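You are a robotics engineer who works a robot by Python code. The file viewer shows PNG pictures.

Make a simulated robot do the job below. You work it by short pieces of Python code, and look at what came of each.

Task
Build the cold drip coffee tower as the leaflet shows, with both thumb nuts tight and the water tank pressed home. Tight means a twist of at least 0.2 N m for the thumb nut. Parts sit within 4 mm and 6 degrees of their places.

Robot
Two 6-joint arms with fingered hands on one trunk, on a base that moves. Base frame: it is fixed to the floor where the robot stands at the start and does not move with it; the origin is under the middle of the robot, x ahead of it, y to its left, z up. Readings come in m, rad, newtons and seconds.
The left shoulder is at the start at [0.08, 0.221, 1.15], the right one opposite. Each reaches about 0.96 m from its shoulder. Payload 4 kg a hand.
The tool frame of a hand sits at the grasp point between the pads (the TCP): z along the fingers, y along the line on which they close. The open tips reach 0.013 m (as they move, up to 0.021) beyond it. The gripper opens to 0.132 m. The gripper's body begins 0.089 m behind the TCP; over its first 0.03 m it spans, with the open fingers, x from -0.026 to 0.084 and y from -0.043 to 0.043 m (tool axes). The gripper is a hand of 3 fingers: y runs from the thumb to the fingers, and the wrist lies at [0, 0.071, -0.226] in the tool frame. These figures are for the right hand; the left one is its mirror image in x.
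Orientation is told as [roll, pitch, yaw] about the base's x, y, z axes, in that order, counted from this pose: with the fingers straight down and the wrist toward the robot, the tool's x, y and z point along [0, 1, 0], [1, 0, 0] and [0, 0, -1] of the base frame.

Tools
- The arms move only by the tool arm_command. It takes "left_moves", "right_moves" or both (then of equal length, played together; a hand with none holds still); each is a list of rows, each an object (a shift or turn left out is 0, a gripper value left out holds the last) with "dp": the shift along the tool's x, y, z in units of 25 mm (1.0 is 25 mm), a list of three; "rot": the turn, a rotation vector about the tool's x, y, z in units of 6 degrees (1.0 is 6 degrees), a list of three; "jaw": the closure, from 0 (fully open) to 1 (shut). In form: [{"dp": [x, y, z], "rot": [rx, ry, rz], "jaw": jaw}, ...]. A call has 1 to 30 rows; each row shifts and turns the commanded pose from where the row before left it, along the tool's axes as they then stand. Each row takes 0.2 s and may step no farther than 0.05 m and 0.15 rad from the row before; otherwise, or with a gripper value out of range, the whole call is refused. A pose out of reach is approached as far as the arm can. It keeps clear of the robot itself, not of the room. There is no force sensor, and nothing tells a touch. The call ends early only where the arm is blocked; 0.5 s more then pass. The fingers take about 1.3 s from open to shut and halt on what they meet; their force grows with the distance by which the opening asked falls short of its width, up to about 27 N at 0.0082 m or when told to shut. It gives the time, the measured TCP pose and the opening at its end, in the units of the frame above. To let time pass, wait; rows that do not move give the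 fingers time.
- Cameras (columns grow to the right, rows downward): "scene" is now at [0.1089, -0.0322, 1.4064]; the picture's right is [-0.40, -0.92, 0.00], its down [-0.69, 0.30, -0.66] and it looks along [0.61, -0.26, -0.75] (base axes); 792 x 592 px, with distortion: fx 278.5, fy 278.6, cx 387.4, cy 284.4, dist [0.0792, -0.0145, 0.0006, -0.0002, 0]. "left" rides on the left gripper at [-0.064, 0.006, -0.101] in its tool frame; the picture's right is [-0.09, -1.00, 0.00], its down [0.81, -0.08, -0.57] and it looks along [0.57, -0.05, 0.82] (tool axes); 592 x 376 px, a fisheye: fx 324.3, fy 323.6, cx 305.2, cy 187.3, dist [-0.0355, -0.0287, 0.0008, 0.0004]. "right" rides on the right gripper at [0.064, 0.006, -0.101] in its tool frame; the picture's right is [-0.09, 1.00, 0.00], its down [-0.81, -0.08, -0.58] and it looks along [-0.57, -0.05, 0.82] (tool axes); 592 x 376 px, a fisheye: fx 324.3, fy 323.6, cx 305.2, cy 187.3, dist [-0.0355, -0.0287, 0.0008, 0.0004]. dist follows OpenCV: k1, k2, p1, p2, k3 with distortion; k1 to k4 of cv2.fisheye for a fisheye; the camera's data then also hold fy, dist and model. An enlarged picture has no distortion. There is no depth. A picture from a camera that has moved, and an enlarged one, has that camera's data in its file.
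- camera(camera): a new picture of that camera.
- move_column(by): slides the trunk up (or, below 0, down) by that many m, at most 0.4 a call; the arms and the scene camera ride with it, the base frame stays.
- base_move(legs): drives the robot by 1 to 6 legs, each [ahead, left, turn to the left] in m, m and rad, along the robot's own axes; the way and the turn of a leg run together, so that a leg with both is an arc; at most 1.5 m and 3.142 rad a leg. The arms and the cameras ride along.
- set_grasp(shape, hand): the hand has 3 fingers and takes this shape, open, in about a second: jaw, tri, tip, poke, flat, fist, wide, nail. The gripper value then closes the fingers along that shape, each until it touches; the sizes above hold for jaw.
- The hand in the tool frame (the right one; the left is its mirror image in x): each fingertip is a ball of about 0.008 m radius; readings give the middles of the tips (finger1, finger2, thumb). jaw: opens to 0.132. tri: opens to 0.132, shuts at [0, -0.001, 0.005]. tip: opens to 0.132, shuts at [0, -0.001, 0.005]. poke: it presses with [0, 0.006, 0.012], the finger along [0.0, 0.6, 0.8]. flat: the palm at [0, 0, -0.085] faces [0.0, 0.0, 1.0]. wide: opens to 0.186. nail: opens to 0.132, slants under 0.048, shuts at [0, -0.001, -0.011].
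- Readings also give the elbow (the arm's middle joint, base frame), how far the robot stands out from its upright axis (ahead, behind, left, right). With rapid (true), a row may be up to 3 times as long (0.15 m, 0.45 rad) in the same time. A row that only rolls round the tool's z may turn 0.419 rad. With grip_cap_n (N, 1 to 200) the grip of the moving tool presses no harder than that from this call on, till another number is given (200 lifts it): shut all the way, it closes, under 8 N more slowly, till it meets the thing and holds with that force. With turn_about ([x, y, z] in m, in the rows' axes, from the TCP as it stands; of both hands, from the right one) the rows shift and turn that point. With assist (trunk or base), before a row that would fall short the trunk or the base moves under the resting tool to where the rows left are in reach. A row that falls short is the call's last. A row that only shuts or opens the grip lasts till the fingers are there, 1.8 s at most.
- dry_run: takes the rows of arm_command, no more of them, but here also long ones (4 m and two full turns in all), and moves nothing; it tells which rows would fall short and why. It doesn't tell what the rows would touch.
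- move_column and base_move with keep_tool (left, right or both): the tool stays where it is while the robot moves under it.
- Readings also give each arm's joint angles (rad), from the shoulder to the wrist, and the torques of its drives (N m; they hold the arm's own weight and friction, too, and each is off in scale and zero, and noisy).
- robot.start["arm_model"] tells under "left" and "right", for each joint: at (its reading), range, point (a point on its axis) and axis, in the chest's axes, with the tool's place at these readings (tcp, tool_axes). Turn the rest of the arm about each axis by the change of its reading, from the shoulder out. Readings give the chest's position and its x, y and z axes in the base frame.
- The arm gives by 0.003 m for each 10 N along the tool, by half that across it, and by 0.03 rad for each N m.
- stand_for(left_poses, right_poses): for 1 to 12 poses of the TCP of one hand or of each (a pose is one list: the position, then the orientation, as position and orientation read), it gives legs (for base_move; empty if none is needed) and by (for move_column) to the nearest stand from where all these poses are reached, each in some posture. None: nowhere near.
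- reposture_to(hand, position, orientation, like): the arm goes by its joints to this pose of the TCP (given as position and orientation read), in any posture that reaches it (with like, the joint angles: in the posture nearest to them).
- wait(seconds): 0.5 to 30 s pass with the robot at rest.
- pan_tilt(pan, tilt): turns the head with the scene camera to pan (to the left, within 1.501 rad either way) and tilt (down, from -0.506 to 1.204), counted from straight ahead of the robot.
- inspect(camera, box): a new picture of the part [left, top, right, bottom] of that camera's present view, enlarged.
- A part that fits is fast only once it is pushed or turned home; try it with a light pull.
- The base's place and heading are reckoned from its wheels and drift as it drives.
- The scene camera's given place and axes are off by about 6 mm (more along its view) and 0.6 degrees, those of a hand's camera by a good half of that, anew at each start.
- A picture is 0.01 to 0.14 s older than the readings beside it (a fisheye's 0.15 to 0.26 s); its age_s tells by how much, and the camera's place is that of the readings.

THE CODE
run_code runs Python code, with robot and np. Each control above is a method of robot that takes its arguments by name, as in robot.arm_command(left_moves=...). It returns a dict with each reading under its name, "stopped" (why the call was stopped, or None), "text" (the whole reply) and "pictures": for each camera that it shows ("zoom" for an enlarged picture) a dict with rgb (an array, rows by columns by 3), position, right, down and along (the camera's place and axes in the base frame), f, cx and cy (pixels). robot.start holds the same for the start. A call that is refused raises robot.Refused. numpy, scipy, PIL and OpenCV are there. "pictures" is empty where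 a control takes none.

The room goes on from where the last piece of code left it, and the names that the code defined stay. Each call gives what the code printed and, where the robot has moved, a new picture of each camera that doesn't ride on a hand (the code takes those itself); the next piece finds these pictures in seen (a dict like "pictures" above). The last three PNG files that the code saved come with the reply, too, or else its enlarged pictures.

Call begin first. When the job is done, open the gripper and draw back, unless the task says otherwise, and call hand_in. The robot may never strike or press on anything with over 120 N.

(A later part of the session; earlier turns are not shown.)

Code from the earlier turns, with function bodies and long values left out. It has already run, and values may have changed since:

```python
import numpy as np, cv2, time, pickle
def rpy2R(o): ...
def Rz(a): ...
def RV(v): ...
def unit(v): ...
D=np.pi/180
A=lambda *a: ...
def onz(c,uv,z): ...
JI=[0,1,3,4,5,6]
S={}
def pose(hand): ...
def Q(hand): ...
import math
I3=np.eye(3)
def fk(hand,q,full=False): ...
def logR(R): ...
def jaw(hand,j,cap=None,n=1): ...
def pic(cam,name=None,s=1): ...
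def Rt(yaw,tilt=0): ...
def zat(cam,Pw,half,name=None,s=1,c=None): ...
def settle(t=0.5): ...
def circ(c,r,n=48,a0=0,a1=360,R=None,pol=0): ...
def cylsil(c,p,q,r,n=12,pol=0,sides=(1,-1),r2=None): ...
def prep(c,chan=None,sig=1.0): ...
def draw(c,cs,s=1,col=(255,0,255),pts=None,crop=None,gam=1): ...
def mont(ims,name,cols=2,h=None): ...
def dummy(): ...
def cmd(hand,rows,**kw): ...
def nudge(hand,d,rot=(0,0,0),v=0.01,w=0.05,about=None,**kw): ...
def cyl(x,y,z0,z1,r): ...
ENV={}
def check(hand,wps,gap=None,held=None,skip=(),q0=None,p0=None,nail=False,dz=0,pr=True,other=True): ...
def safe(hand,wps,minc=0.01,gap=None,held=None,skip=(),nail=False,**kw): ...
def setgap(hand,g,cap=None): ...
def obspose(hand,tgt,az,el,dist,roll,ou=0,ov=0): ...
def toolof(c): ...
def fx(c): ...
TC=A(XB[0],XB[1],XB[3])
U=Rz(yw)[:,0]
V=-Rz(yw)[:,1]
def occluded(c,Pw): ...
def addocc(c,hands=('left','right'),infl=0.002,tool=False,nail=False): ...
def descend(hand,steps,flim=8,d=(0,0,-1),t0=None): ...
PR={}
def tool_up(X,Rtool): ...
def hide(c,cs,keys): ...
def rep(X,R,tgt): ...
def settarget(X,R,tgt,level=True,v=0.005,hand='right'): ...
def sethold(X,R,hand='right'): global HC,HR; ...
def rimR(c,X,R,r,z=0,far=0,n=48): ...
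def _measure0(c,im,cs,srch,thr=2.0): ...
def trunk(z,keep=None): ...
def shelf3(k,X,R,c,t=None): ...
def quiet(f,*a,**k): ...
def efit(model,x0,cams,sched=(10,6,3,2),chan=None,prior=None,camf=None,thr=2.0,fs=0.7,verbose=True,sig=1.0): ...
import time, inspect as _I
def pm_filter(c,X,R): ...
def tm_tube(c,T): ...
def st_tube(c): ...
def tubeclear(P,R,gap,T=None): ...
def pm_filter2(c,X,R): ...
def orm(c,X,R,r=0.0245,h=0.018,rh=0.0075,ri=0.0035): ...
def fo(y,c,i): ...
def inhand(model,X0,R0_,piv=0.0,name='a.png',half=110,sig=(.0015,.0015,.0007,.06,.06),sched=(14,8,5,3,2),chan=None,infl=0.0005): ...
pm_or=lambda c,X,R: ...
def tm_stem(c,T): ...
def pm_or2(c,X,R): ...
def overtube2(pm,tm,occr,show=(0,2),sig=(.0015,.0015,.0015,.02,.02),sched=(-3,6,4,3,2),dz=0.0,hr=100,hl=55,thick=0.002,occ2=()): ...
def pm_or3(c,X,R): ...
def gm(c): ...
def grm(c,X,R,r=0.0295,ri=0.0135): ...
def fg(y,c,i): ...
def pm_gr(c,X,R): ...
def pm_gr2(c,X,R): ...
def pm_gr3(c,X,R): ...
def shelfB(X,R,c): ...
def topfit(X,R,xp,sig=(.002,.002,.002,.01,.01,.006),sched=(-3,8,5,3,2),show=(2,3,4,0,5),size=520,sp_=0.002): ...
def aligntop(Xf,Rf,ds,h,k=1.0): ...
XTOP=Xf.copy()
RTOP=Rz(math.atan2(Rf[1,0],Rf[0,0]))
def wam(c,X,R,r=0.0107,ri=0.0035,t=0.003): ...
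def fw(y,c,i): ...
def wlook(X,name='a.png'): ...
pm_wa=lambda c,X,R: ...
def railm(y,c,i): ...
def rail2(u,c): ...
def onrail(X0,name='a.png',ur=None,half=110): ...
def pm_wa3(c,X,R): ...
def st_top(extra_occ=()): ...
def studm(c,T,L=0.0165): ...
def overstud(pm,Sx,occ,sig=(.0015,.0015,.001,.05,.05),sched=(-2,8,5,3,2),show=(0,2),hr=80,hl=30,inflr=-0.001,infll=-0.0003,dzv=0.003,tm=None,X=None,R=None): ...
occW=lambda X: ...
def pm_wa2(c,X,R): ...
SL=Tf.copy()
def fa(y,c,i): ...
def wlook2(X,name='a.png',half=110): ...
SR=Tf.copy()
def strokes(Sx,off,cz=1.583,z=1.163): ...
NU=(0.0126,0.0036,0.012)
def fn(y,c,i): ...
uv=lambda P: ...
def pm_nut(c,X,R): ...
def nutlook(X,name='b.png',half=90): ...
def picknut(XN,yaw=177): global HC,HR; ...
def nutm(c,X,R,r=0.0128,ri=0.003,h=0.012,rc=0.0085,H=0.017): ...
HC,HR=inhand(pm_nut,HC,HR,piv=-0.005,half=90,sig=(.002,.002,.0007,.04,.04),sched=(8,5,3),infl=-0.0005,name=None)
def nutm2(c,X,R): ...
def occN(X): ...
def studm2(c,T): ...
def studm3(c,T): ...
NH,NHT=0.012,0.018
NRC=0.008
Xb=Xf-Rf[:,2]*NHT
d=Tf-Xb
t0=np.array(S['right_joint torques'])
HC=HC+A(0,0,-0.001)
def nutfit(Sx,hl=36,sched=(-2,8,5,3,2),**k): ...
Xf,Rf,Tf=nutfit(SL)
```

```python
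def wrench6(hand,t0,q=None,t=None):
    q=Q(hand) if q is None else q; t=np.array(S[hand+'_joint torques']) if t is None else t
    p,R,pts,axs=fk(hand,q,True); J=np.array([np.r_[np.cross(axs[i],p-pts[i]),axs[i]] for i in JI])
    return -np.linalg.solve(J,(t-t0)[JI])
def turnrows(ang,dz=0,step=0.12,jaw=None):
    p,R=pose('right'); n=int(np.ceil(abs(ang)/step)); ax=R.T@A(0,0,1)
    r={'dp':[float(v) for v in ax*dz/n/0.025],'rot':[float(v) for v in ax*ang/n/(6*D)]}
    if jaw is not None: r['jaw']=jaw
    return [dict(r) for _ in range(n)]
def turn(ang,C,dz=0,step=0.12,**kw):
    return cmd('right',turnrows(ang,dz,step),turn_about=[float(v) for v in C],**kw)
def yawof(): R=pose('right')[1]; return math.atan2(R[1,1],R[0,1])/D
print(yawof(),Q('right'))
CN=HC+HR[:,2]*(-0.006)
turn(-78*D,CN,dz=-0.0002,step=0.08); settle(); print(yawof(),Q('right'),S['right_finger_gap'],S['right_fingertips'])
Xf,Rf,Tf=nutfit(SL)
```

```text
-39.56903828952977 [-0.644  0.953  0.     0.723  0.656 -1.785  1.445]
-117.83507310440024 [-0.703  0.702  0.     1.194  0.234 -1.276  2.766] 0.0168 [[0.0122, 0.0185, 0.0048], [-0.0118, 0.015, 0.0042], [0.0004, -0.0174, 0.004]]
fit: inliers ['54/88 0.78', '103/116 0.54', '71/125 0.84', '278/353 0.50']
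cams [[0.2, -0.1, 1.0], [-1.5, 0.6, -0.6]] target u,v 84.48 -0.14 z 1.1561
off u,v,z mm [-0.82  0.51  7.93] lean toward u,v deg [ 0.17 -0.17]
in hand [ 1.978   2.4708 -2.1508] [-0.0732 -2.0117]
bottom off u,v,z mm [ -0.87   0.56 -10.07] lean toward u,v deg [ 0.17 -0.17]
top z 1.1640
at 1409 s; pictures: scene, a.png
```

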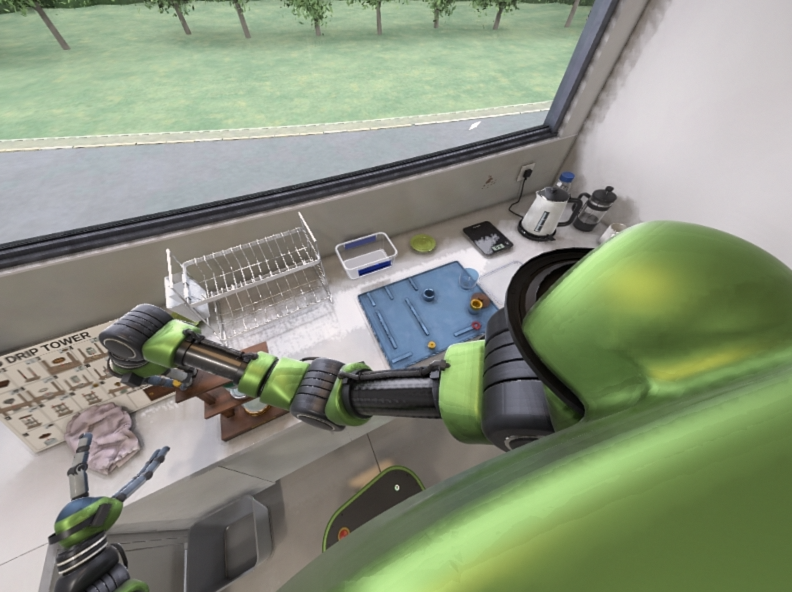

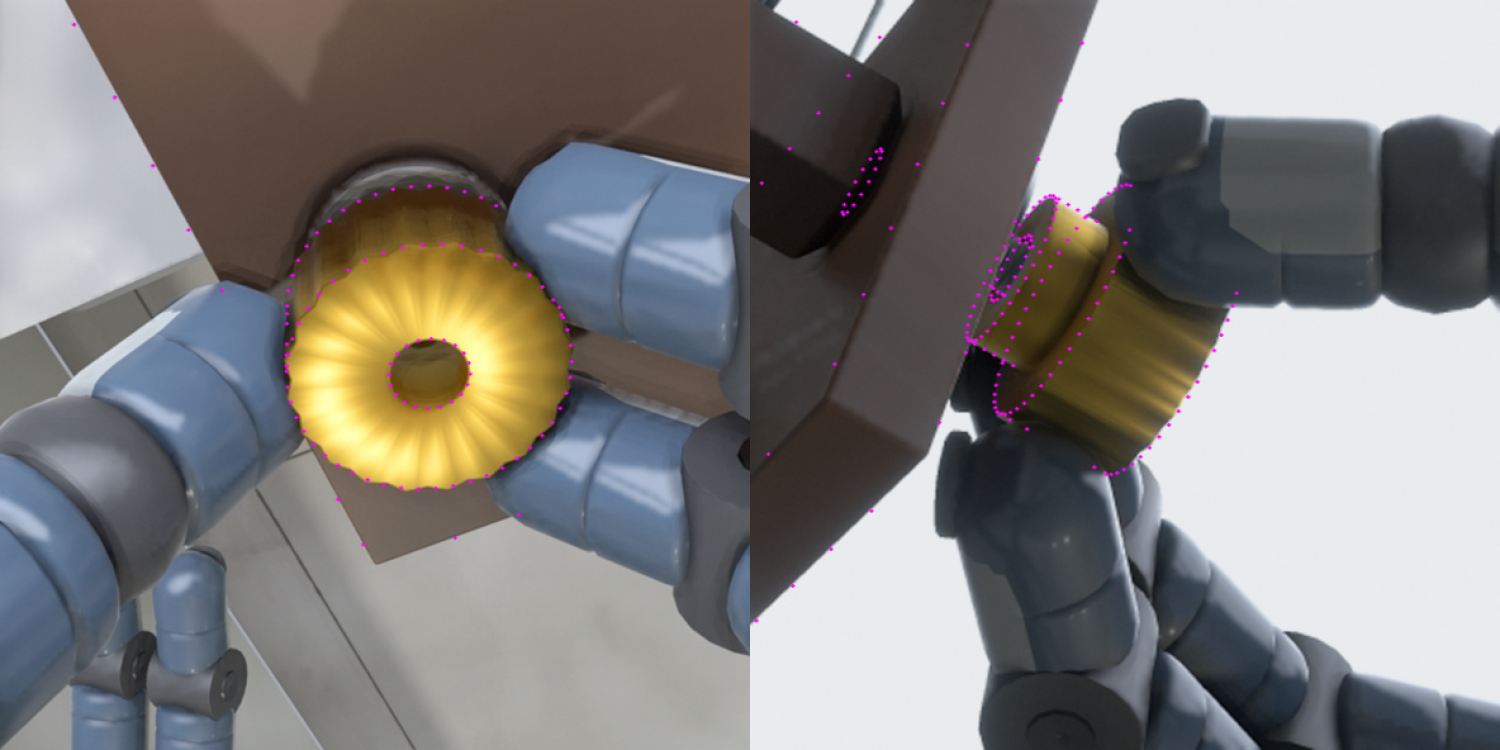

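```python
nudge('right',[0,0,0.001],v=0.002); setgap('right',0.032); settle()
Po,Ro=obspose('left',A(SL[0],SL[1],1.147),128,1.5,0.27,-120,0,5)
safe('left',[(Po,Ro)],minc=0.03); settle()
def nutside(Sx,Xn,name='a.png',hl=34,show=(0,2)):
    "nut standing on its stud, hand open"
    Xf,Rf,Tf=quiet(overstud,lambda c,X,R:nutm2b(c,X,R),Sx,occN,sig=(.001,.001,.002,.02,.02),sched=(-2,8,5,3,2),hr=90,hl=hl,dzv=-0.004,tm=washtm,X=Xn,R=I3,inflr=0.0005,infll=0.0005,show=show)
    p,R=toolof(pic('right')); print('nut top z %.4f  gap to washer %.2f mm  lean %s  in tool %s'%(Xf[2],(Xf[2]-NHT-(Tf[2]-0.0139))*1000,(A(Rf[:,2]@U,Rf[:,2]@V)/D).round(1),(R.T@(Xf-p)*1000).round(1))); return Xf
def nutm2b(c,X,R):
    a=R[:,2]
    if c['cam']=='right': return nutm(c,X,R,NU[0],NU[1],NH)
    return [rimR(c,X,R,NU[0],0,far=-1,n=48),rimR(c,X,R,NU[0],-NH,far=-1,n=48),rimR(c,X,R,NRC,-NHT,far=-1,n=36)]+cylsil(c,X-a*(NH-0.001),X-a*0.001,NU[0],8)+cylsil(c,X-a*(NHT-0.0005),X-a*(NH+0.001),NRC,6)
def washtm(c,T):
    W=T-A(0,0,0.0139); return [rimR(c,W,I3,0.0108,0,far=-1,n=40),rimR(c,W,I3,0.0108,-0.0028,far=-1,n=40)]
XN=nutside(SL,A(SL[0],SL[1],1.164))
```

```text
path err 0.0000 margin 0.65 jump 0.07 minq1 -0.18 q [ 0.81 -0.18  0.    1.72  1.95 -1.08  1.67] | otherarm 92.7(thd0/thp0), midS 95.8(f1d0), topS 108.2(f1d0), PL2 111.8(f1d0)
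nut top z 1.1639  gap to washer 3.50 mm  lean [ 0.1 -0.3]  in tool [ 2.1  2.1 -1.9]
at 1414 s; pictures: scene, a.png
```

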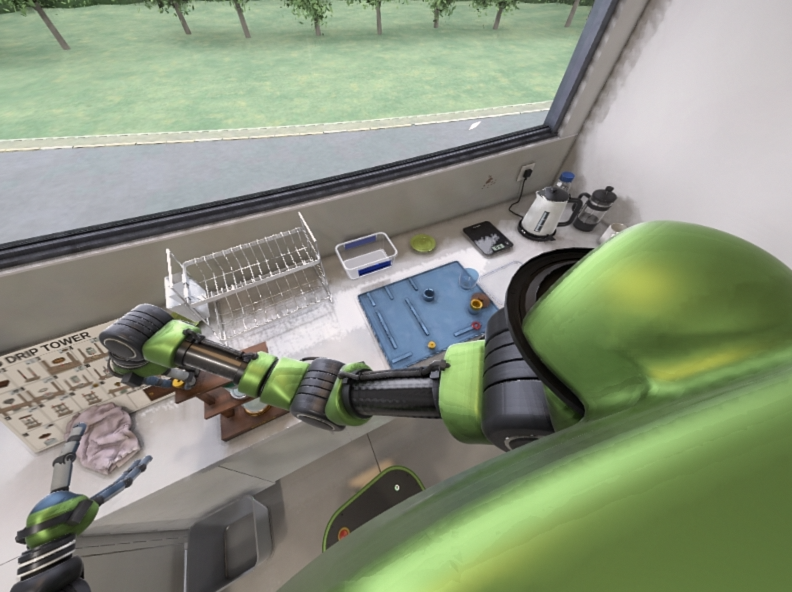

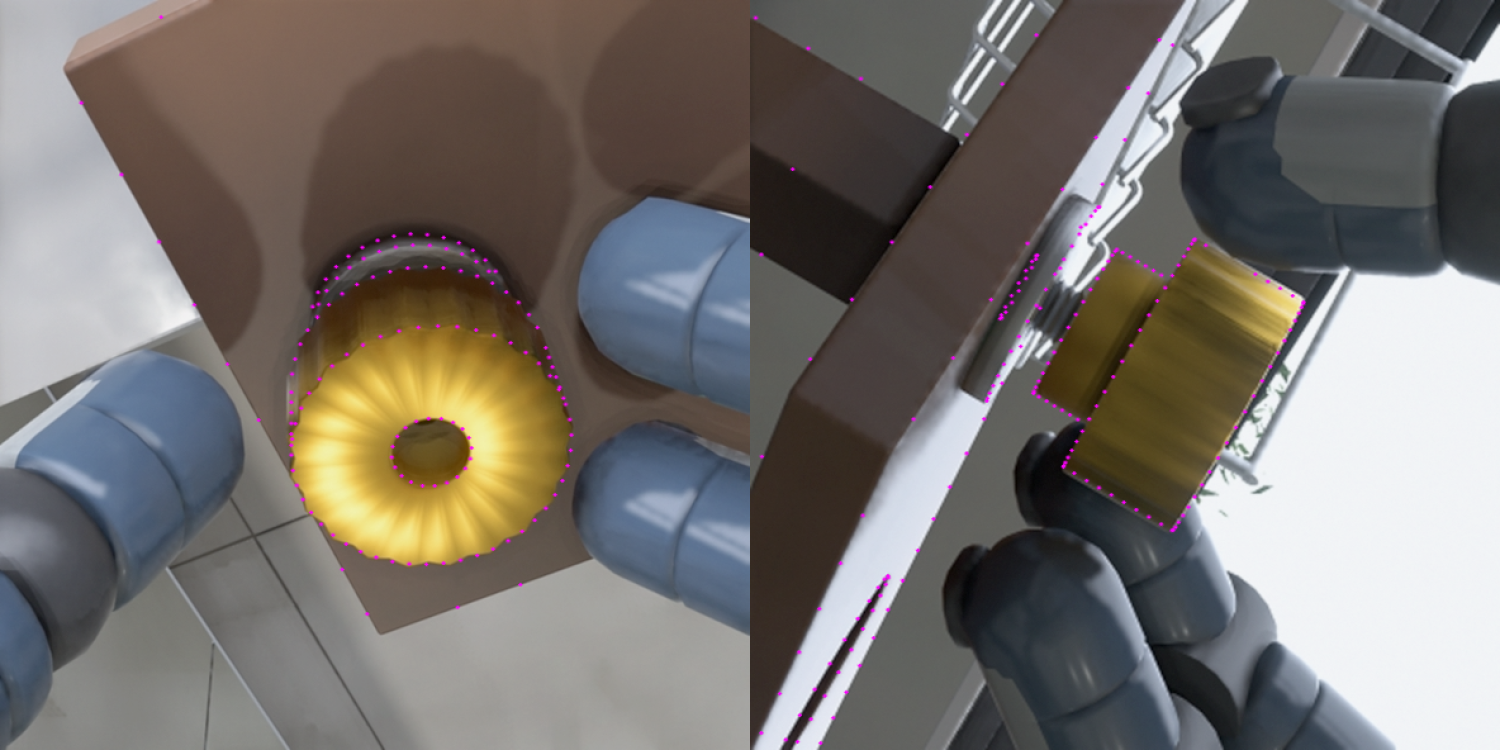

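```python
C0=A(0,0.002,0.005); LOG=[]
def nuttool(Xn):
    z1=addocc(fx(zat('right',Xn,90)),('right',),infl=0.0005)
    y=quiet(efit,lambda y,c,i:fn(A(y[0],y[1],Xn[2],NU[0],NU[1]),c,i),Xn[:2],[z1],(-3,8,5,3),prior=(.002,.002),fs=1.5); X=A(y[0],y[1],Xn[2])
    p,R=toolof(z1); return R.T@(X-p),z1,X
def centre(Xn,yaw=None,tol=0.0005,zt=-0.001,n=2):
    for k in range(n):
        t,z1,X=nuttool(Xn); p,R=pose('right'); e=t-A(0,0.002,zt)
        Rw=Rt(yawof() if yaw is None else yaw)@RV([-0.03,0,0]); rv=logR(Rw@R.T)
        if np.abs(e[:2]).max()<tol and abs(e[2])<0.001 and np.linalg.norm(rv)<0.012: break
        if np.linalg.norm(e)>0.006: raise RuntimeError('nut far off %s'%e)
        nudge('right',R@e*0.8,rv,v=0.002,w=0.03,about=X); settle()
    return t
def stroke(Xn,y0,y1,cap=8,push=0.0004,step=0.1,back=True):
    if back: turn((y0-yawof())*D,C0,step=0.14); settle()
    t=centre(Xn,y0)
    jaw('right',1.0,cap); g0=S['right_finger_gap']; ta=np.array(S['right_joint torques'])
    turn((y1-y0)*D,C0,dz=-push,step=step); tb=np.array(S['right_joint torques']); qb=Q('right'); yb=yawof(); settle(); tc=np.array(S['right_joint torques'])
    rec=dict(t=t,g0=g0,g1=S['right_finger_gap'],ta=ta,tb=tb,tc=tc,q=Q('right'),yaw=yawof(),tips=np.array(S['right_fingertips']),cap=cap); LOG.append(rec)
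    return rec
def letgo(up=0.0002):
    setgap('right',0.032)
    if up: nudge('right',[0,0,up],v=0.002)
for k in range(3):
    r=stroke(XN,-38,-120); print('start off',(r['t']*1000).round(1),'gap %.4f %.4f yaw %.2f'%(r['g0'],r['g1'],r['yaw']),r['tb'].round(2),r['tc'].round(2))
    letgo(); XN=nutside(SL,XN)
```

```text
start off [ 0.3  2.3 -1.1] gap 0.0171 0.0177 yaw -119.90 [ 1.1  18.32 -0.5  12.33  0.04  0.27  0.04] [ 1.58 19.25 -0.67 11.87  0.12  0.21 -0.01]
nut top z 1.1638  gap to washer 3.38 mm  lean [ 0.4 -0.5]  in tool [-0.1  2.4 -1.4]
start off [ 0.   1.9 -0.6] gap 0.0174 0.0170 yaw -119.84 [ 1.21 18.77 -0.89 12.75  0.24  0.29  0.05] [ 1.43 19.56 -0.75 12.39  0.15  0.27  0.05]
nut top z 1.1635  gap to washer 3.12 mm  lean [ 0.1 -0.5]  in tool [-0.9  2.  -0.7]
start off [ 0.3  2.5 -1.2] gap 0.0175 0.0179 yaw -120.07 [ 0.96 19.05 -0.64 12.83  0.23  0.34 -0.01] [ 1.46 19.59 -0.53 12.57  0.23  0.33  0.  ]
nut top z 1.1633  gap to washer 2.86 mm  lean [ 0.2 -0.4]  in tool [0.1 1.9 0.8]
at 1447 s; pictures: scene, a.png
```

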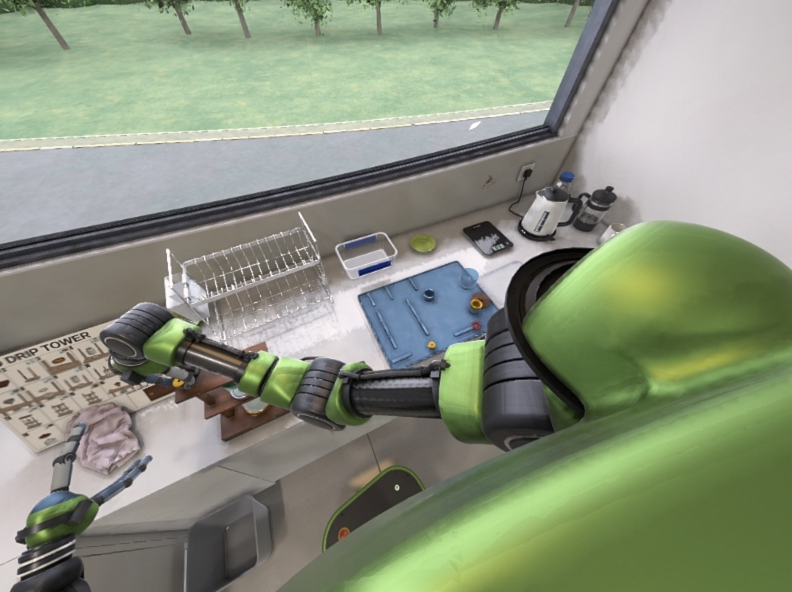

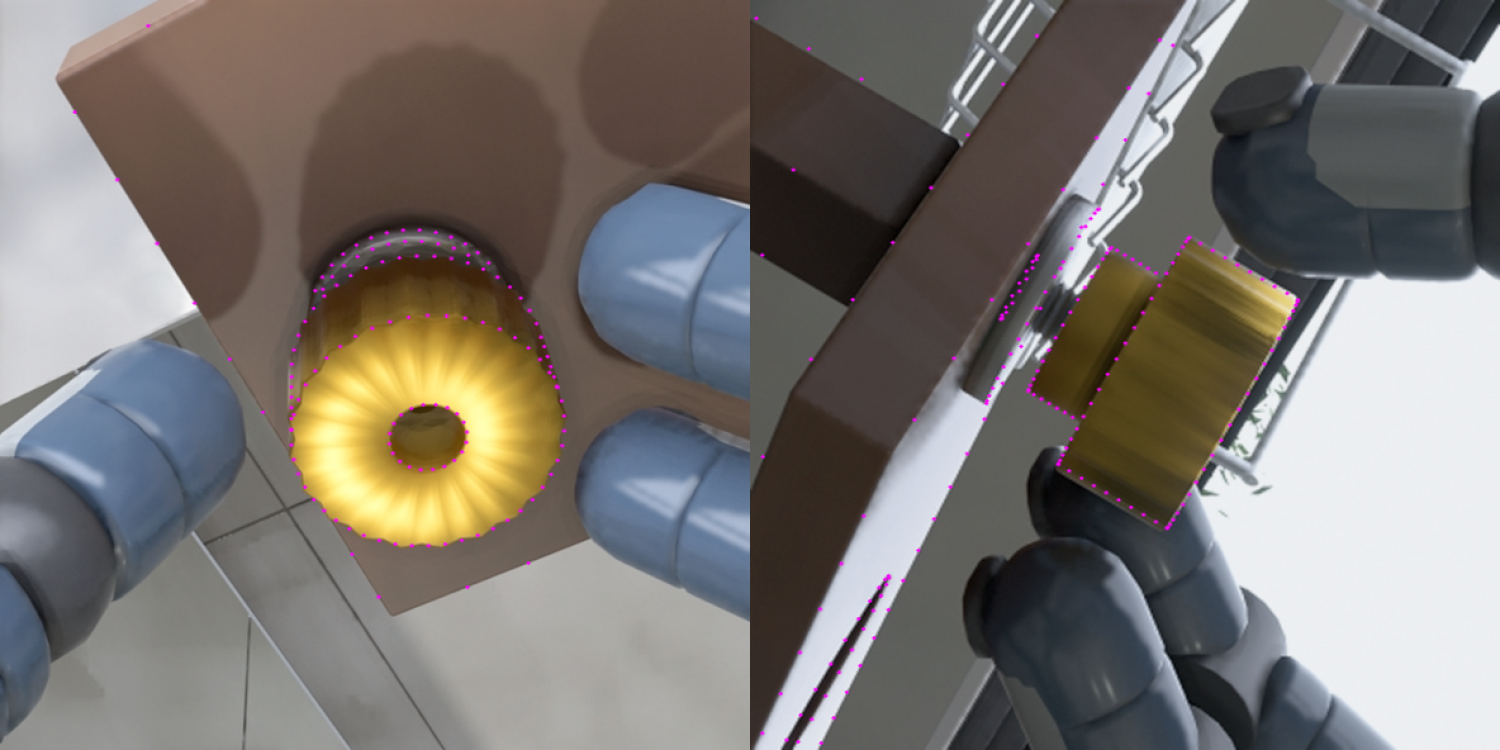

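```python
tt=time.time()
def Mz(rec,ref): return wrench6('right',ref,rec['q'],rec['tb'])
for k in range(6):
    r=stroke(XN,-38,-120); ref=np.mean([x['tb'] for x in LOG[:-1]],0); print('off',(r['t']*1000).round(1),'gap %.4f %.4f yaw %.2f'%(r['g0'],r['g1'],r['yaw']),'W',Mz(r,ref).round(2))
    letgo(0); XN=nutside(SL,XN-A(0,0,0.00023))
    if XN[2]<1.1608: break
print(time.time()-tt)
```

```text
off [-1.5  1.5  0.8] gap 0.0157 0.0155 yaw -119.90 W [-1.96 -2.25  1.12  0.44 -0.31  0.08]
nut top z 1.1630  gap to washer 2.61 mm  lean [ 0.2 -0.3]  in tool [-0.8  2.1 -1.2]
off [-0.3  2.  -1.4] gap 0.0178 0.0184 yaw -119.96 W [-3.66 -1.24 -0.68  0.17 -0.82 -0.15]
nut top z 1.1629  gap to washer 2.45 mm  lean [ 0.3 -0.6]  in tool [ 1.3  3.6 -0.2]
off [-1.7  2.6 -0.4] gap 0.0171 0.0167 yaw -119.44 W [-0.77 -1.57  1.83  0.32 -0.1   0.01]
nut top z 1.1626  gap to washer 2.17 mm  lean [ 0.1 -0.5]  in tool [ 0.6  2.5 -0.4]
off [-0.9  1.2 -1.2] gap 0.0164 0.0165 yaw -119.90 W [ 1.07  1.68 -1.72 -0.34  0.31  0.  ]
nut top z 1.1624  gap to washer 1.94 mm  lean [ 0.2 -0.4]  in tool [ 0.9  2.5 -0.5]
off [-1.   1.9 -1. ] gap 0.0155 0.0166 yaw -119.61 W [ 0.49 -0.51  2.16  0.07  0.12  0.05]
nut top z 1.1621  gap to washer 1.69 mm  lean [-0.3 -0.3]  in tool [-0.8  2.1 -1.3]
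off [-0.8  1.8 -1. ] gap 0.0164 0.0162 yaw -120.07 W [-0.61  0.1  -0.31  0.09 -0.17 -0.13]
nut top z 1.1620  gap to washer 1.26 mm  lean [ 0.2 -0.6]  in tool [-0.8  1.2 -0.1]
254.31528782844543
at 1518 s; pictures: scene, a.png
```

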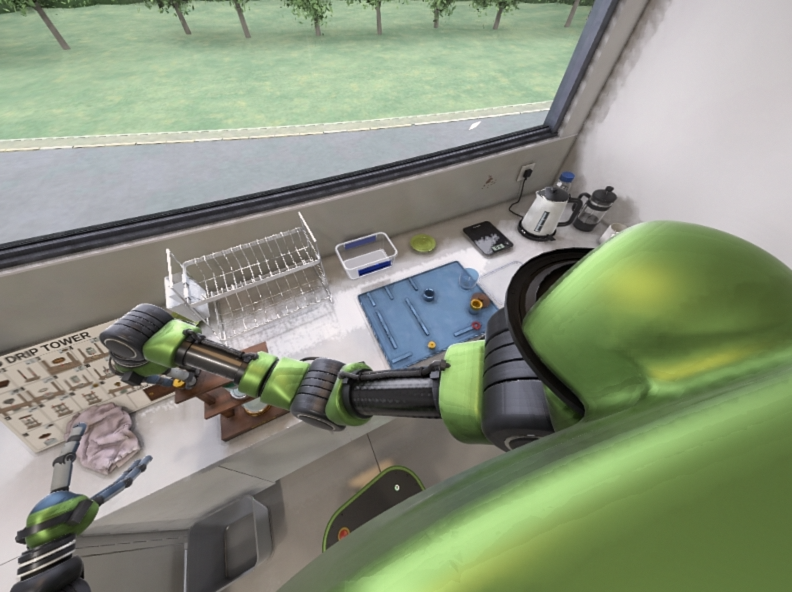

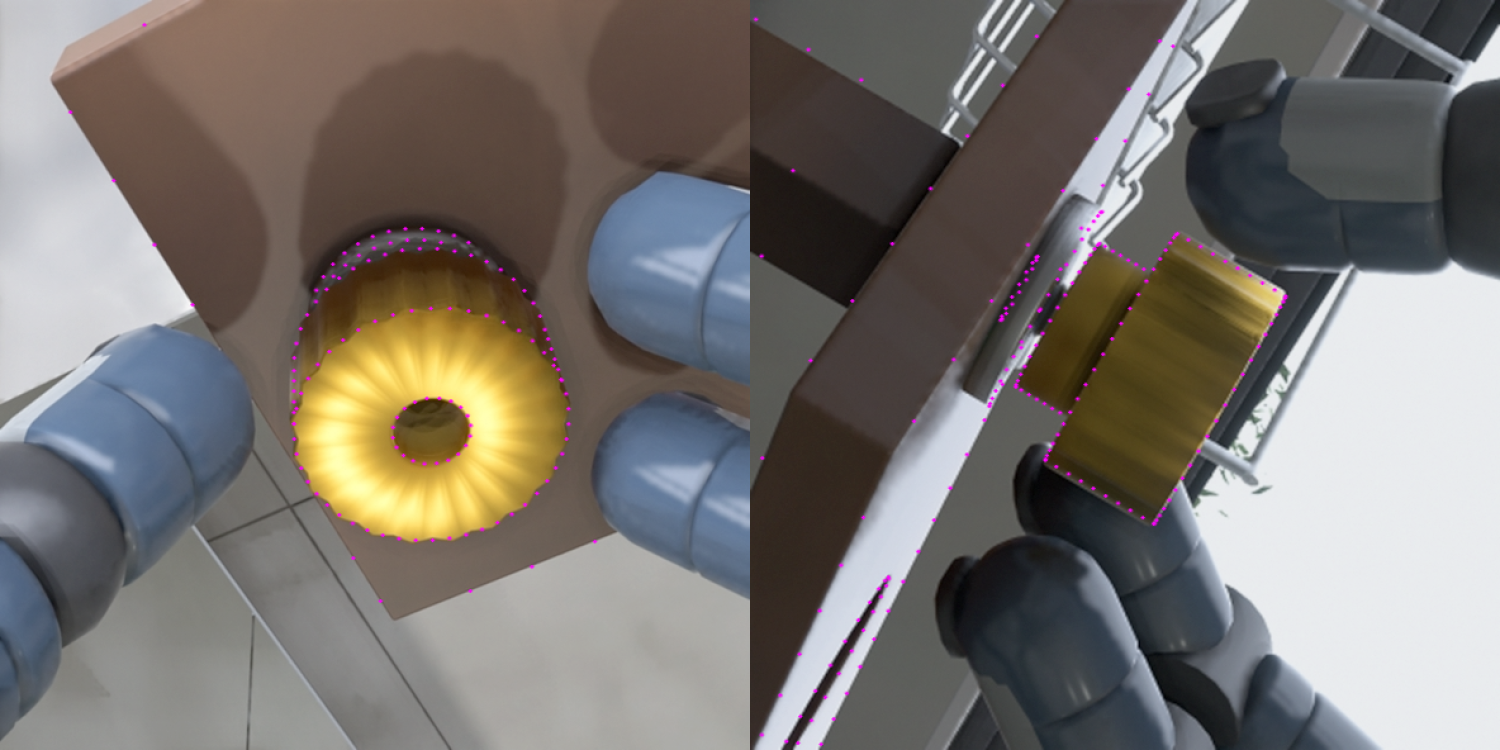

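```python
def flutes(Xn,z1=None):
    "world angle of the flutes, modulo 18 degrees, and the strength of that estimate"
    z1=addocc(fx(zat('right',Xn,90)),('right',),infl=0.0) if z1 is None else z1
    y=quiet(efit,lambda y,c,i:fn(A(y[0],y[1],Xn[2],NU[0],NU[1]),c,i),Xn[:2],[z1],(-3,8,5,3),prior=(.002,.002),fs=1.5); X=A(y[0],y[1],Xn[2])
    k=circ(X,NU[0],360); im=prep(z1,None,0.8); zz=dict(z1); zz['occ']=None
    tg,n,ok=_measure0(zz,im,[k],5,2.0); P=onz(z1,tg,X[2]); r=np.hypot(*(P-X)[:,:2].T); a=np.arctan2(*(P-X)[:,1::-1].T)
    far=(k['O']@(z1['position']-X))<0; ok&=~occluded(z1,k['P']+k['O']*0.001)
    r=r-np.convolve(np.r_[r[-9:],r,r[:8]],np.ones(18)/18,'valid'); r=np.clip(r,-0.0005,0.0005)
    h=(r[ok]*np.exp(20j*a[ok])).mean()
    return (np.angle(h)/20/D)%18,abs(h)*2000,X
def slipstroke(Xn,y0,y1,**k):
    turn((y0-yawof())*D,C0,step=0.14); settle(); t=centre(Xn,y0,tol=0.0007,n=1)
    jaw('right',1.0,k.get('cap',8)); fa_=flutes(Xn); ya=yawof()
    turn((y1-y0)*D,C0,dz=-0.0003,step=0.1); tb=np.array(S['right_joint torques']); settle(); yb=yawof(); fb=flutes(Xn)
    slip=((fb[0]-fa_[0])-(yb-ya)+9)%18-9
    LOG.append(dict(tb=tb,tc=np.array(S['right_joint torques']),q=Q('right'),yaw=yb,t=t))
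    print('off',(t*1000).round(1),'turn %.1f slip mod18 %.1f (amp %.2f %.2f) tips'%(yb-ya,slip,fa_[1],fb[1]),(np.array(S['right_fingertips'])[:,:2]*1000).round(1).tolist(),'t6 %.2f'%tb[6]); return slip
tt=time.time()
for k in range(5):
    s_=slipstroke(XN,-38,-120); letgo(0); XN=XN-A(0,0,0.00023)
XN=nutside(SL,XN); print(time.time()-tt)
```

```text
off [ 1.   2.1 -0.5] turn -82.3 slip mod18 4.8 (amp 0.18 0.18) tips [[11.4, 15.8], [-11.8, 16.9], [0.7, -17.5]] t6 0.07
off [ 0.4  2.1 -1.6] turn -82.0 slip mod18 2.1 (amp 0.18 0.20) tips [[11.5, 16.3], [-12.4, 14.4], [-0.2, -16.4]] t6 -0.02
off [ 0.5  3.2 -0.5] turn -81.9 slip mod18 0.9 (amp 0.19 0.22) tips [[11.7, 14.9], [-12.0, 15.7], [-0.3, -17.7]] t6 0.05
off [-0.2  1.8 -1.4] turn -81.6 slip mod18 -0.7 (amp 0.20 0.22) tips [[11.4, 16.1], [-12.2, 15.4], [-0.7, -18.2]] t6 -0.10
off [ 0.7  1.4 -1.3] turn -81.6 slip mod18 1.0 (amp 0.14 0.22) tips [[12.1, 17.2], [-12.4, 17.0], [0.5, -16.8]] t6 0.06
nut top z 1.1606  gap to washer 0.17 mm  lean [-0.9 -0.4]  in tool [-0.1  2.6 -0.8]
167.0010437965393
at 1571 s; pictures: scene, a.png
```

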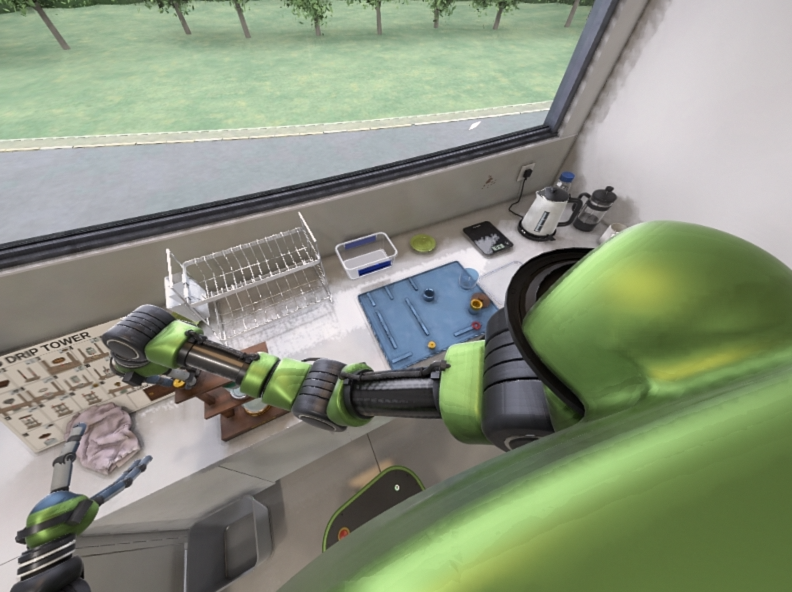

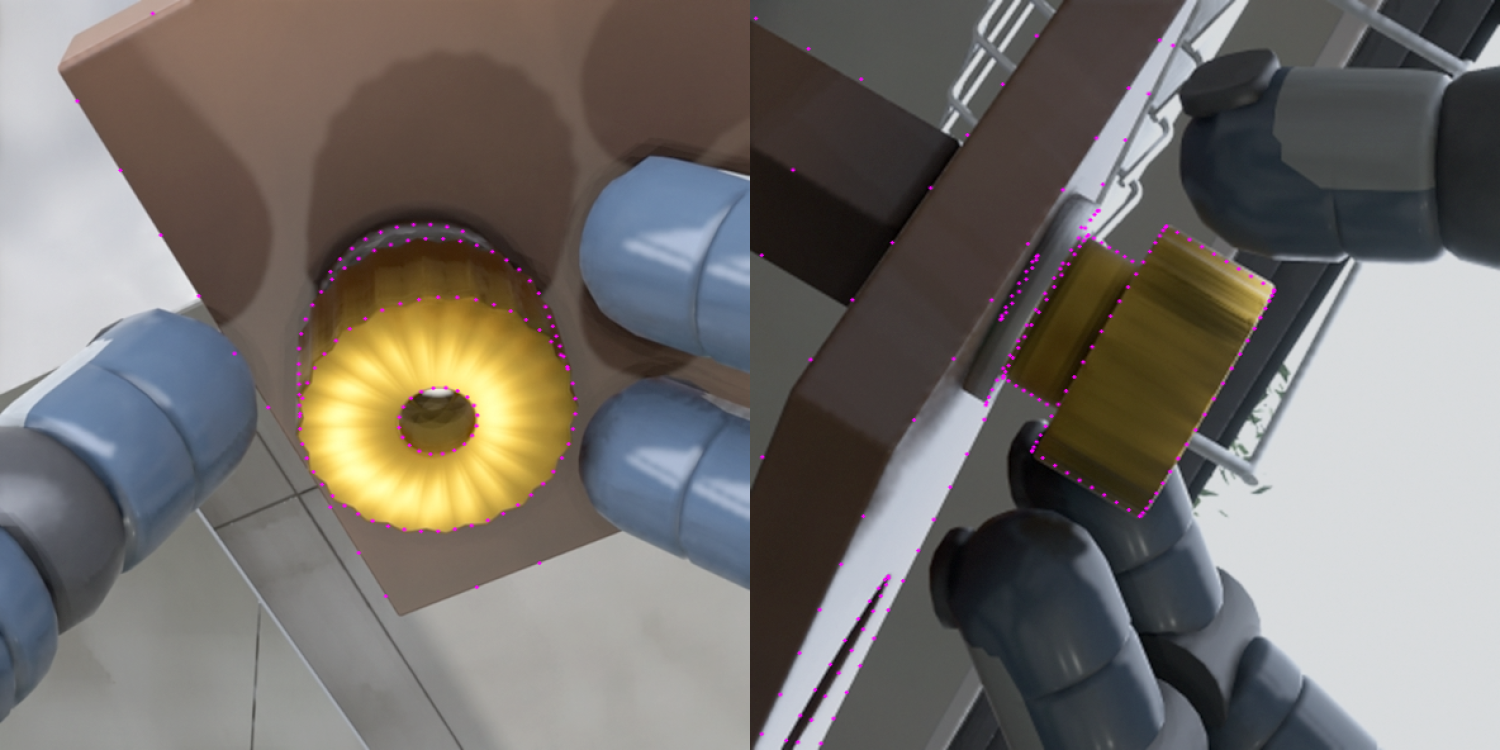

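```python
def tmean(n=4):
    T=[]
    for k in range(n): settle(); T.append(S['right_joint torques'])
    return np.mean(T,0)
def finestroke(Xn,y0,y1,cap=8,n=6,stop=6,back=True,navg=1):
    if back: turn((y0-yawof())*D,C0,step=0.14); settle()
    t=centre(Xn,y0,tol=0.0007,n=1)
    jaw('right',1.0,cap); settle(); f0=flutes(Xn); ya=yawof(); tot=0; out=[]
    for k in range(n):
        turn((y1-y0)/n*D,C0,dz=-0.0002/n,step=0.06); tq=tmean(navg); f1=flutes(Xn); yb=yawof()
        slip=((f1[0]-f0[0])-(yb-ya)+3)%18-3; tot+=slip; out.append((round(yb,1),round(slip,1),round(tq[6],2))); LOG.append(dict(tc=tq,q=Q('right'),yaw=yb,slip=slip,cap=cap,fine=True))
        f0,ya=f1,yb
        if slip>stop: break
    print('(yaw, slip, t6):',[tuple(float(v) for v in o) for o in out]); return slip>stop
for k in range(4):
    done=finestroke(XN,-38,-120)
    if done: break
    letgo(0); XN=XN-A(0,0,0.0002)
mont([np.rot90(draw(fx(zat('left',XN-A(0,0,0.012),25)),[],gam=0.7)),draw(fx(zat('right',XN,90)),[])],'a.png',2,700)
```

```text
(yaw, slip, t6): [(-51.7, 3.5, 0.03), (-65.4, 0.0, 0.07), (-79.1, 0.3, -0.03), (-92.7, -0.0, -0.03), (-106.2, 0.5, -0.02), (-120.2, 0.0, -0.01)]
(yaw, slip, t6): [(-51.5, 1.6, 0.03), (-65.3, 0.4, -0.01), (-79.2, 0.1, 0.01), (-92.5, 0.8, 0.0), (-106.1, 0.3, 0.02), (-119.9, 0.5, 0.01)]
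(yaw, slip, t6): [(-51.6, 3.5, 0.09), (-65.4, 1.4, 0.05), (-79.0, 1.8, 0.05), (-92.7, 10.3, 0.02)]
at 1619 s; pictures: scene, a.png
```

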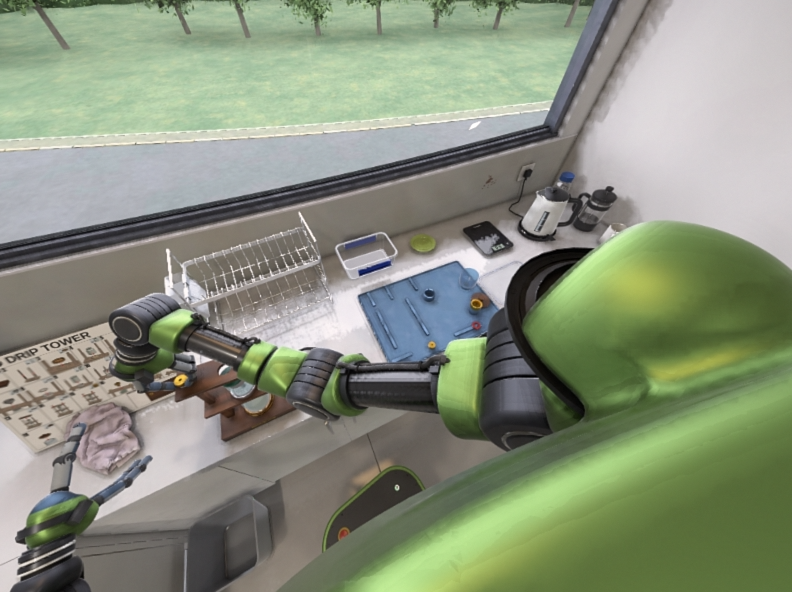

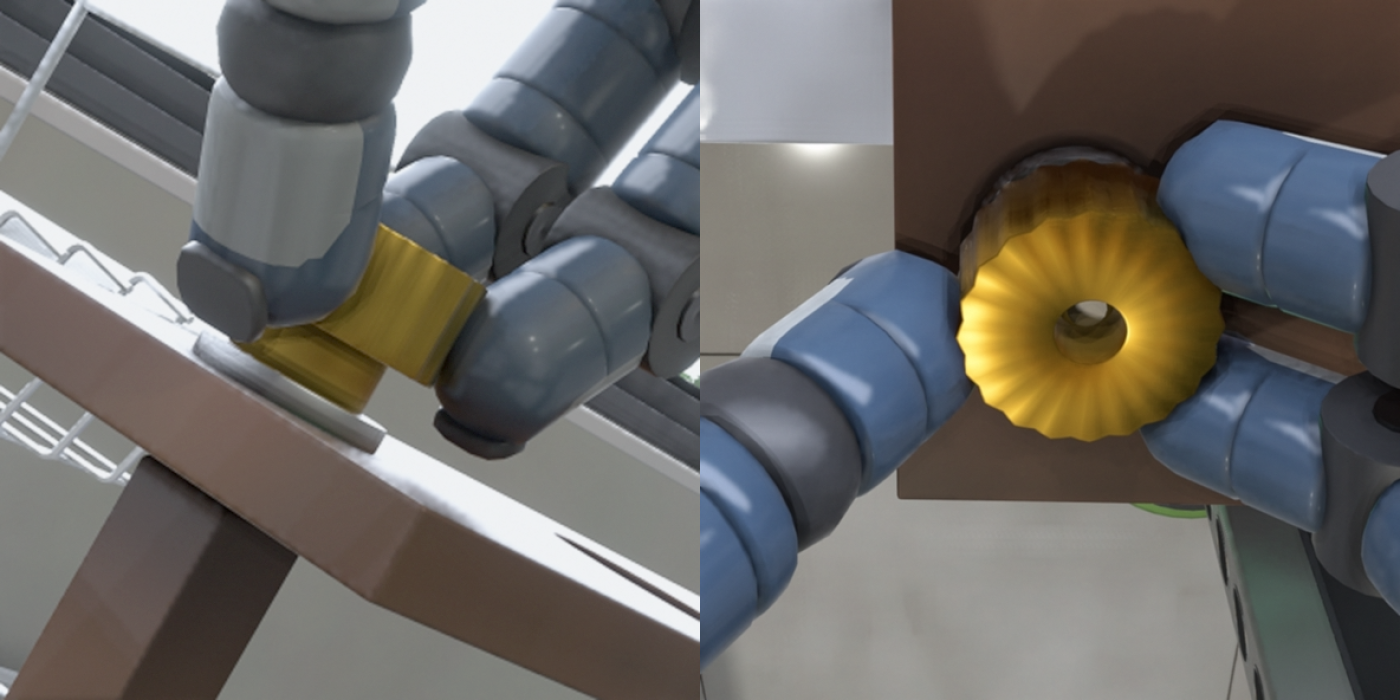

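```python
def state(n=10):
    T=[];Y=[]
    for k in range(n): settle(); T.append(S['right_joint torques']); Y.append(yawof())
    return np.array(T),np.array(Y)
def Wworld(dt):
    q=Q('right'); p,R,pts,axs=fk('right',q,True); J=np.array([np.r_[np.cross(axs[i],p-pts[i]),axs[i]] for i in JI]); return -np.linalg.solve(J,dt[JI])
Ta,Ya=state(); za=fx(zat('right',XN,150))
setgap('right',0.032); Tb,Yb=state(); zb=fx(zat('right',XN,150))
print(Ta.mean(0).round(3),Ta.std(0).round(3)); print(Tb.mean(0).round(3),Tb.std(0).round(3)); print(Ya.round(2),Yb.round(2))
print('wrench on hand',Wworld(Ta.mean(0)-Tb.mean(0)).round(3))
q=Q('right'); p,R,pts,axs=fk('right',q,True); J=np.array([np.r_[np.cross(axs[i],p-pts[i]),axs[i]] for i in JI]); print('J^T for Mz',J[:,5].round(2),'Mz row of inverse',np.linalg.inv(J)[5].round(2))
dummy()
```

```text
[ 1.67  19.958 -0.55  12.565  0.363  0.281  0.087] [0.159 0.088 0.195 0.155 0.028 0.025 0.022]
[ 1.098 18.566 -0.668 11.151  0.38   0.162  0.005] [0.076 0.143 0.183 0.142 0.031 0.036 0.021]
[-92.68 -92.68 -92.68 -92.68 -92.68 -92.68 -92.68 -92.68 -92.68 -92.68] [-92.91 -92.91 -92.91 -92.91 -92.91 -92.91 -92.91 -92.91 -92.91 -92.91]
wrench on hand [ 2.577  2.893 -3.303 -0.497  0.607  0.286]
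J^T for Mz [-1.    0.    0.    0.28 -0.46 -0.78] Mz row of inverse [ 0.07  0.16 -0.3   0.48 -0.37 -0.98]
at 1631 s; pictures: scene
```

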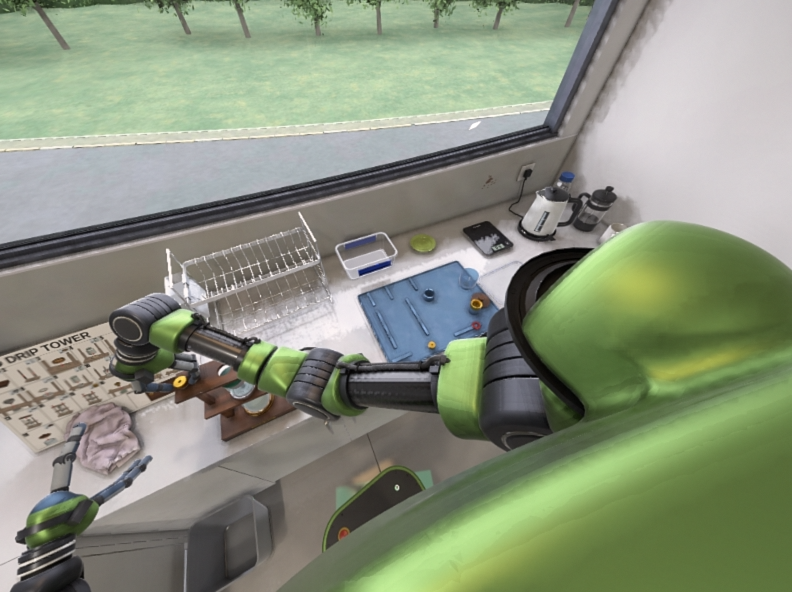

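```python
def twist(dt,q=None):
    "twist on the hand about the vertical, from the three wrist drives"
    q=Q('right') if q is None else q; p,R,pts,axs=fk('right',q,True); M=-np.linalg.solve(np.array([axs[i] for i in (4,5,6)]),dt[4:7]); l=unit(pts[5]-p)
    return (M@l)/l[2]
print('twist',twist(Ta.mean(0)-Tb.mean(0)))
def camyaw(z,occ=True):
    "shelf yaw as seen from the hand (deg, in the tool's frame turned upright)"
    z=addocc(dict(z),('right',),infl=0.002)
    y=quiet(efit,lambda y,c,i:hide(c,shelf3(1,XTOP+A(y[0],y[1],0),Rz(y[2])@RTOP,c)[:8],[cyl(SL[0],SL[1],1.14,1.165,0.015),cyl(SR[0],SR[1],1.14,1.165,0.015)]),np.zeros(3),[z],(8,5,3,2),prior=(.003,.003,.03))
    R=rpy2R(z['S']['right_orientation']); return y[2]/D-math.atan2(R[1,1],R[0,1])/D,y
a,b=camyaw(za),camyaw(zb); print(a,b,'spring-back deg',b[0]-a[0],'-> N m',(b[0]-a[0])*D/0.03)
free=[(x['yaw'],x['tc'],x['q']) for x in LOG if x.get('fine')]
for j in range(6):
    print(round(free[j][0]),[round(twist(free[k][1]-free[j][1],free[j][2]),3) for k in (j+6,j+12) if k<len(free)])
```

```text
twist 0.12239726900618625
(np.float64(91.59722678451143), array([ 0.0003,  0.0001, -0.0189])) (np.float64(92.87165033305597), array([-0.0005,  0.001 , -0.0007])) spring-back deg 1.274423548544533 -> N m 0.741429566235063
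-52 [np.float64(-0.012), np.float64(0.038)]
-65 [np.float64(-0.066), np.float64(-0.019)]
-79 [np.float64(0.055), np.float64(0.091)]
-93 [np.float64(0.02), np.float64(0.066)]
-106 [np.float64(0.053)]
-120 [np.float64(0.028)]
at 1631 s; pictures: none, as the robot has not moved
```

```python
XNL=XN.copy(); XNL[2]=1.1601; ENV['nutL']=cyl(SL[0],SL[1],1.14,1.1605,0.0128)
nudge('right',[0,0,0.04],v=0.008); settle()
x=PR['nut2']; Rg=Rt(177)@RV([-0.03,0,0]); Pg=A(x[0],x[1],0.8705)
safe('right',[(SR+A(0,0,0.055),Rt(-120)),(A(0.58,-0.15,1.19),Rt(-140)),(A(0.5,-0.36,1.05),Rt(-160))],minc=0.012)
trunk(1.52,'left')
safe('right',[(Pg+A(0,0,0.1),Rg),(Pg+A(0,0,0.035),Rg)],minc=0.008); settle()
XN=nutlook(Pg,'c.png',120); print((XN-TC)@V,(A(0.4119,-0.4051,0)-TC)@V)
```

```text
path err 0.0000 margin 0.30 jump 0.09 minq1 0.03 q [ 0.44  0.03  0.    1.85  0.48 -1.37  2.38] | nutL 28.7(thd0), PL3 33.1(thd0), PR3 41.0(f1d0), topS 49.7(thd0)
path err 0.0000 margin 0.54 jump 0.05 minq1 -0.10 q [ 0.73 -0.1   0.    1.74  0.44 -1.13  2.38] | nut2 23.0(thd0), rimN 31.2(f2d0), tray 38.3(thd0), counter 40.8(thd0)
fit: inliers ['57/68 0.48']
nut in tool [-2.9  0.5 35. ]
-0.05745942222263643 -0.05808164847205419
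at 1644 s; pictures: scene, c.png
```

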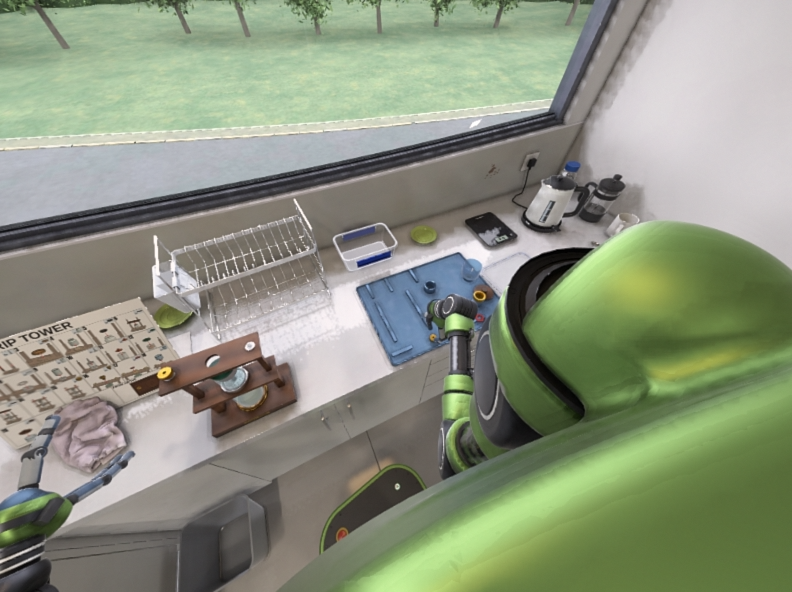

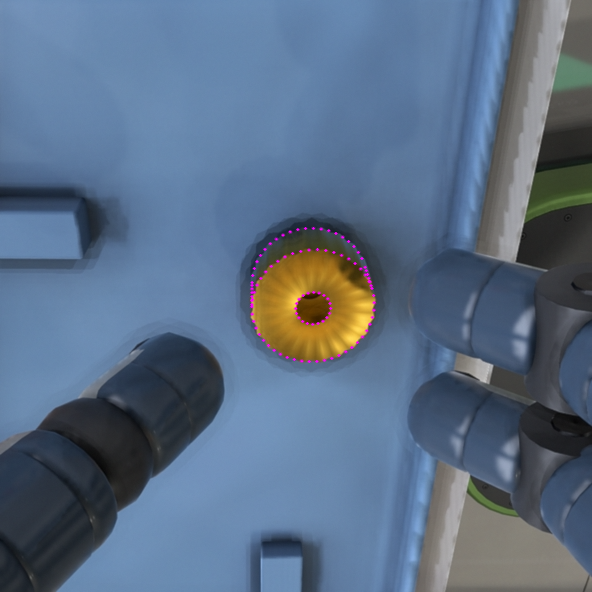

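```python
exec(_I.getsource(picknut).replace('A(0,0,0.0005)','A(0,0,-0.0005)'))
XN[2]=0.8715; picknut(XN,175); ENV.pop('nut2',None)
hn=np.array([np.r_[HC+HR[:,2]*z,r] for z,r in ((-0.006,0.0128),(-0.0095,0.0085))])
p,R=pose('right'); safe('right',[(p+A(0.01,0,0.04),R),(A(0.56,-0.3,0.98),Rt(-150))],minc=0.01,v=0.02,w=0.06,held=hn)
trunk(1.583,'left'); settle(); print(S['chest position'])
Po,Ro=obspose('left',A(SR[0],SR[1],1.147),122,1.0,0.37,-120,0,10)
safe('left',[(Po,Ro)],minc=0.03); print(Q('left'))
wps=[(A(0.62,-0.1,1.21),Rt(-135)),tool_up(SR+A(0.0,0,0.05),Rt(-100)),tool_up(SR+A(0,0,0.026),Rt(-72))]
s=check('right',wps,held=hn)
```

```text
fit: inliers ['42/67 0.83']
nut in tool [ 0.5  1.4 21.5]
left to go [0.3 0.9 0.4] [ 0.02  0.23 -0.  ]
fit: inliers ['24/58 1.18']
nut in tool [-0.7  1.9 -0.8]
0.0177 [[0.0121, 0.0176, 0.0049], [-0.0128, 0.017, 0.005], [0.0004, -0.017, 0.0042]]
0.0178 [[0.0117, 0.0169, 0.0053], [-0.0128, 0.017, 0.005], [0.0004, -0.017, 0.0042]]
fit: inliers ['49/85 0.77']
in tool [-1.7627  3.1261  0.1755] pivot [-1.6656  2.8833  5.1687] lean deg [ 1.11 -2.78]
path err 0.0000 margin 0.52 jump 0.04 minq1 -0.10 q [ 0.27  0.14  0.    1.68  0.49 -1.32  2.35] | rimN 40.8(held), tray 42.2(held), counter 44.7(held), rail1 84.3(held)
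[0.00531, -0.0018, 1.5799]
path err 0.0000 margin 0.69 jump 0.05 minq1 -0.36 q [ 0.77 -0.36  0.    1.87  1.94 -1.09  1.62] | topS 82.9(thd0), nutL 93.3(thd0), PL3 104.0(thd0), PL2 111.6(thd0)
[ 0.775 -0.367  0.     1.88   1.948 -1.1    1.62 ]
path err 0.0000 margin 0.09 jump 0.05 minq1 0.15 q [-0.43  0.53  0.    1.55  0.69 -1.91  2.  ] | PR3 7.0(held), topS 23.7(held), PR2 32.9(held), tube 79.3(thd0)
at 1660 s; pictures: scene, b.png, a.png
```

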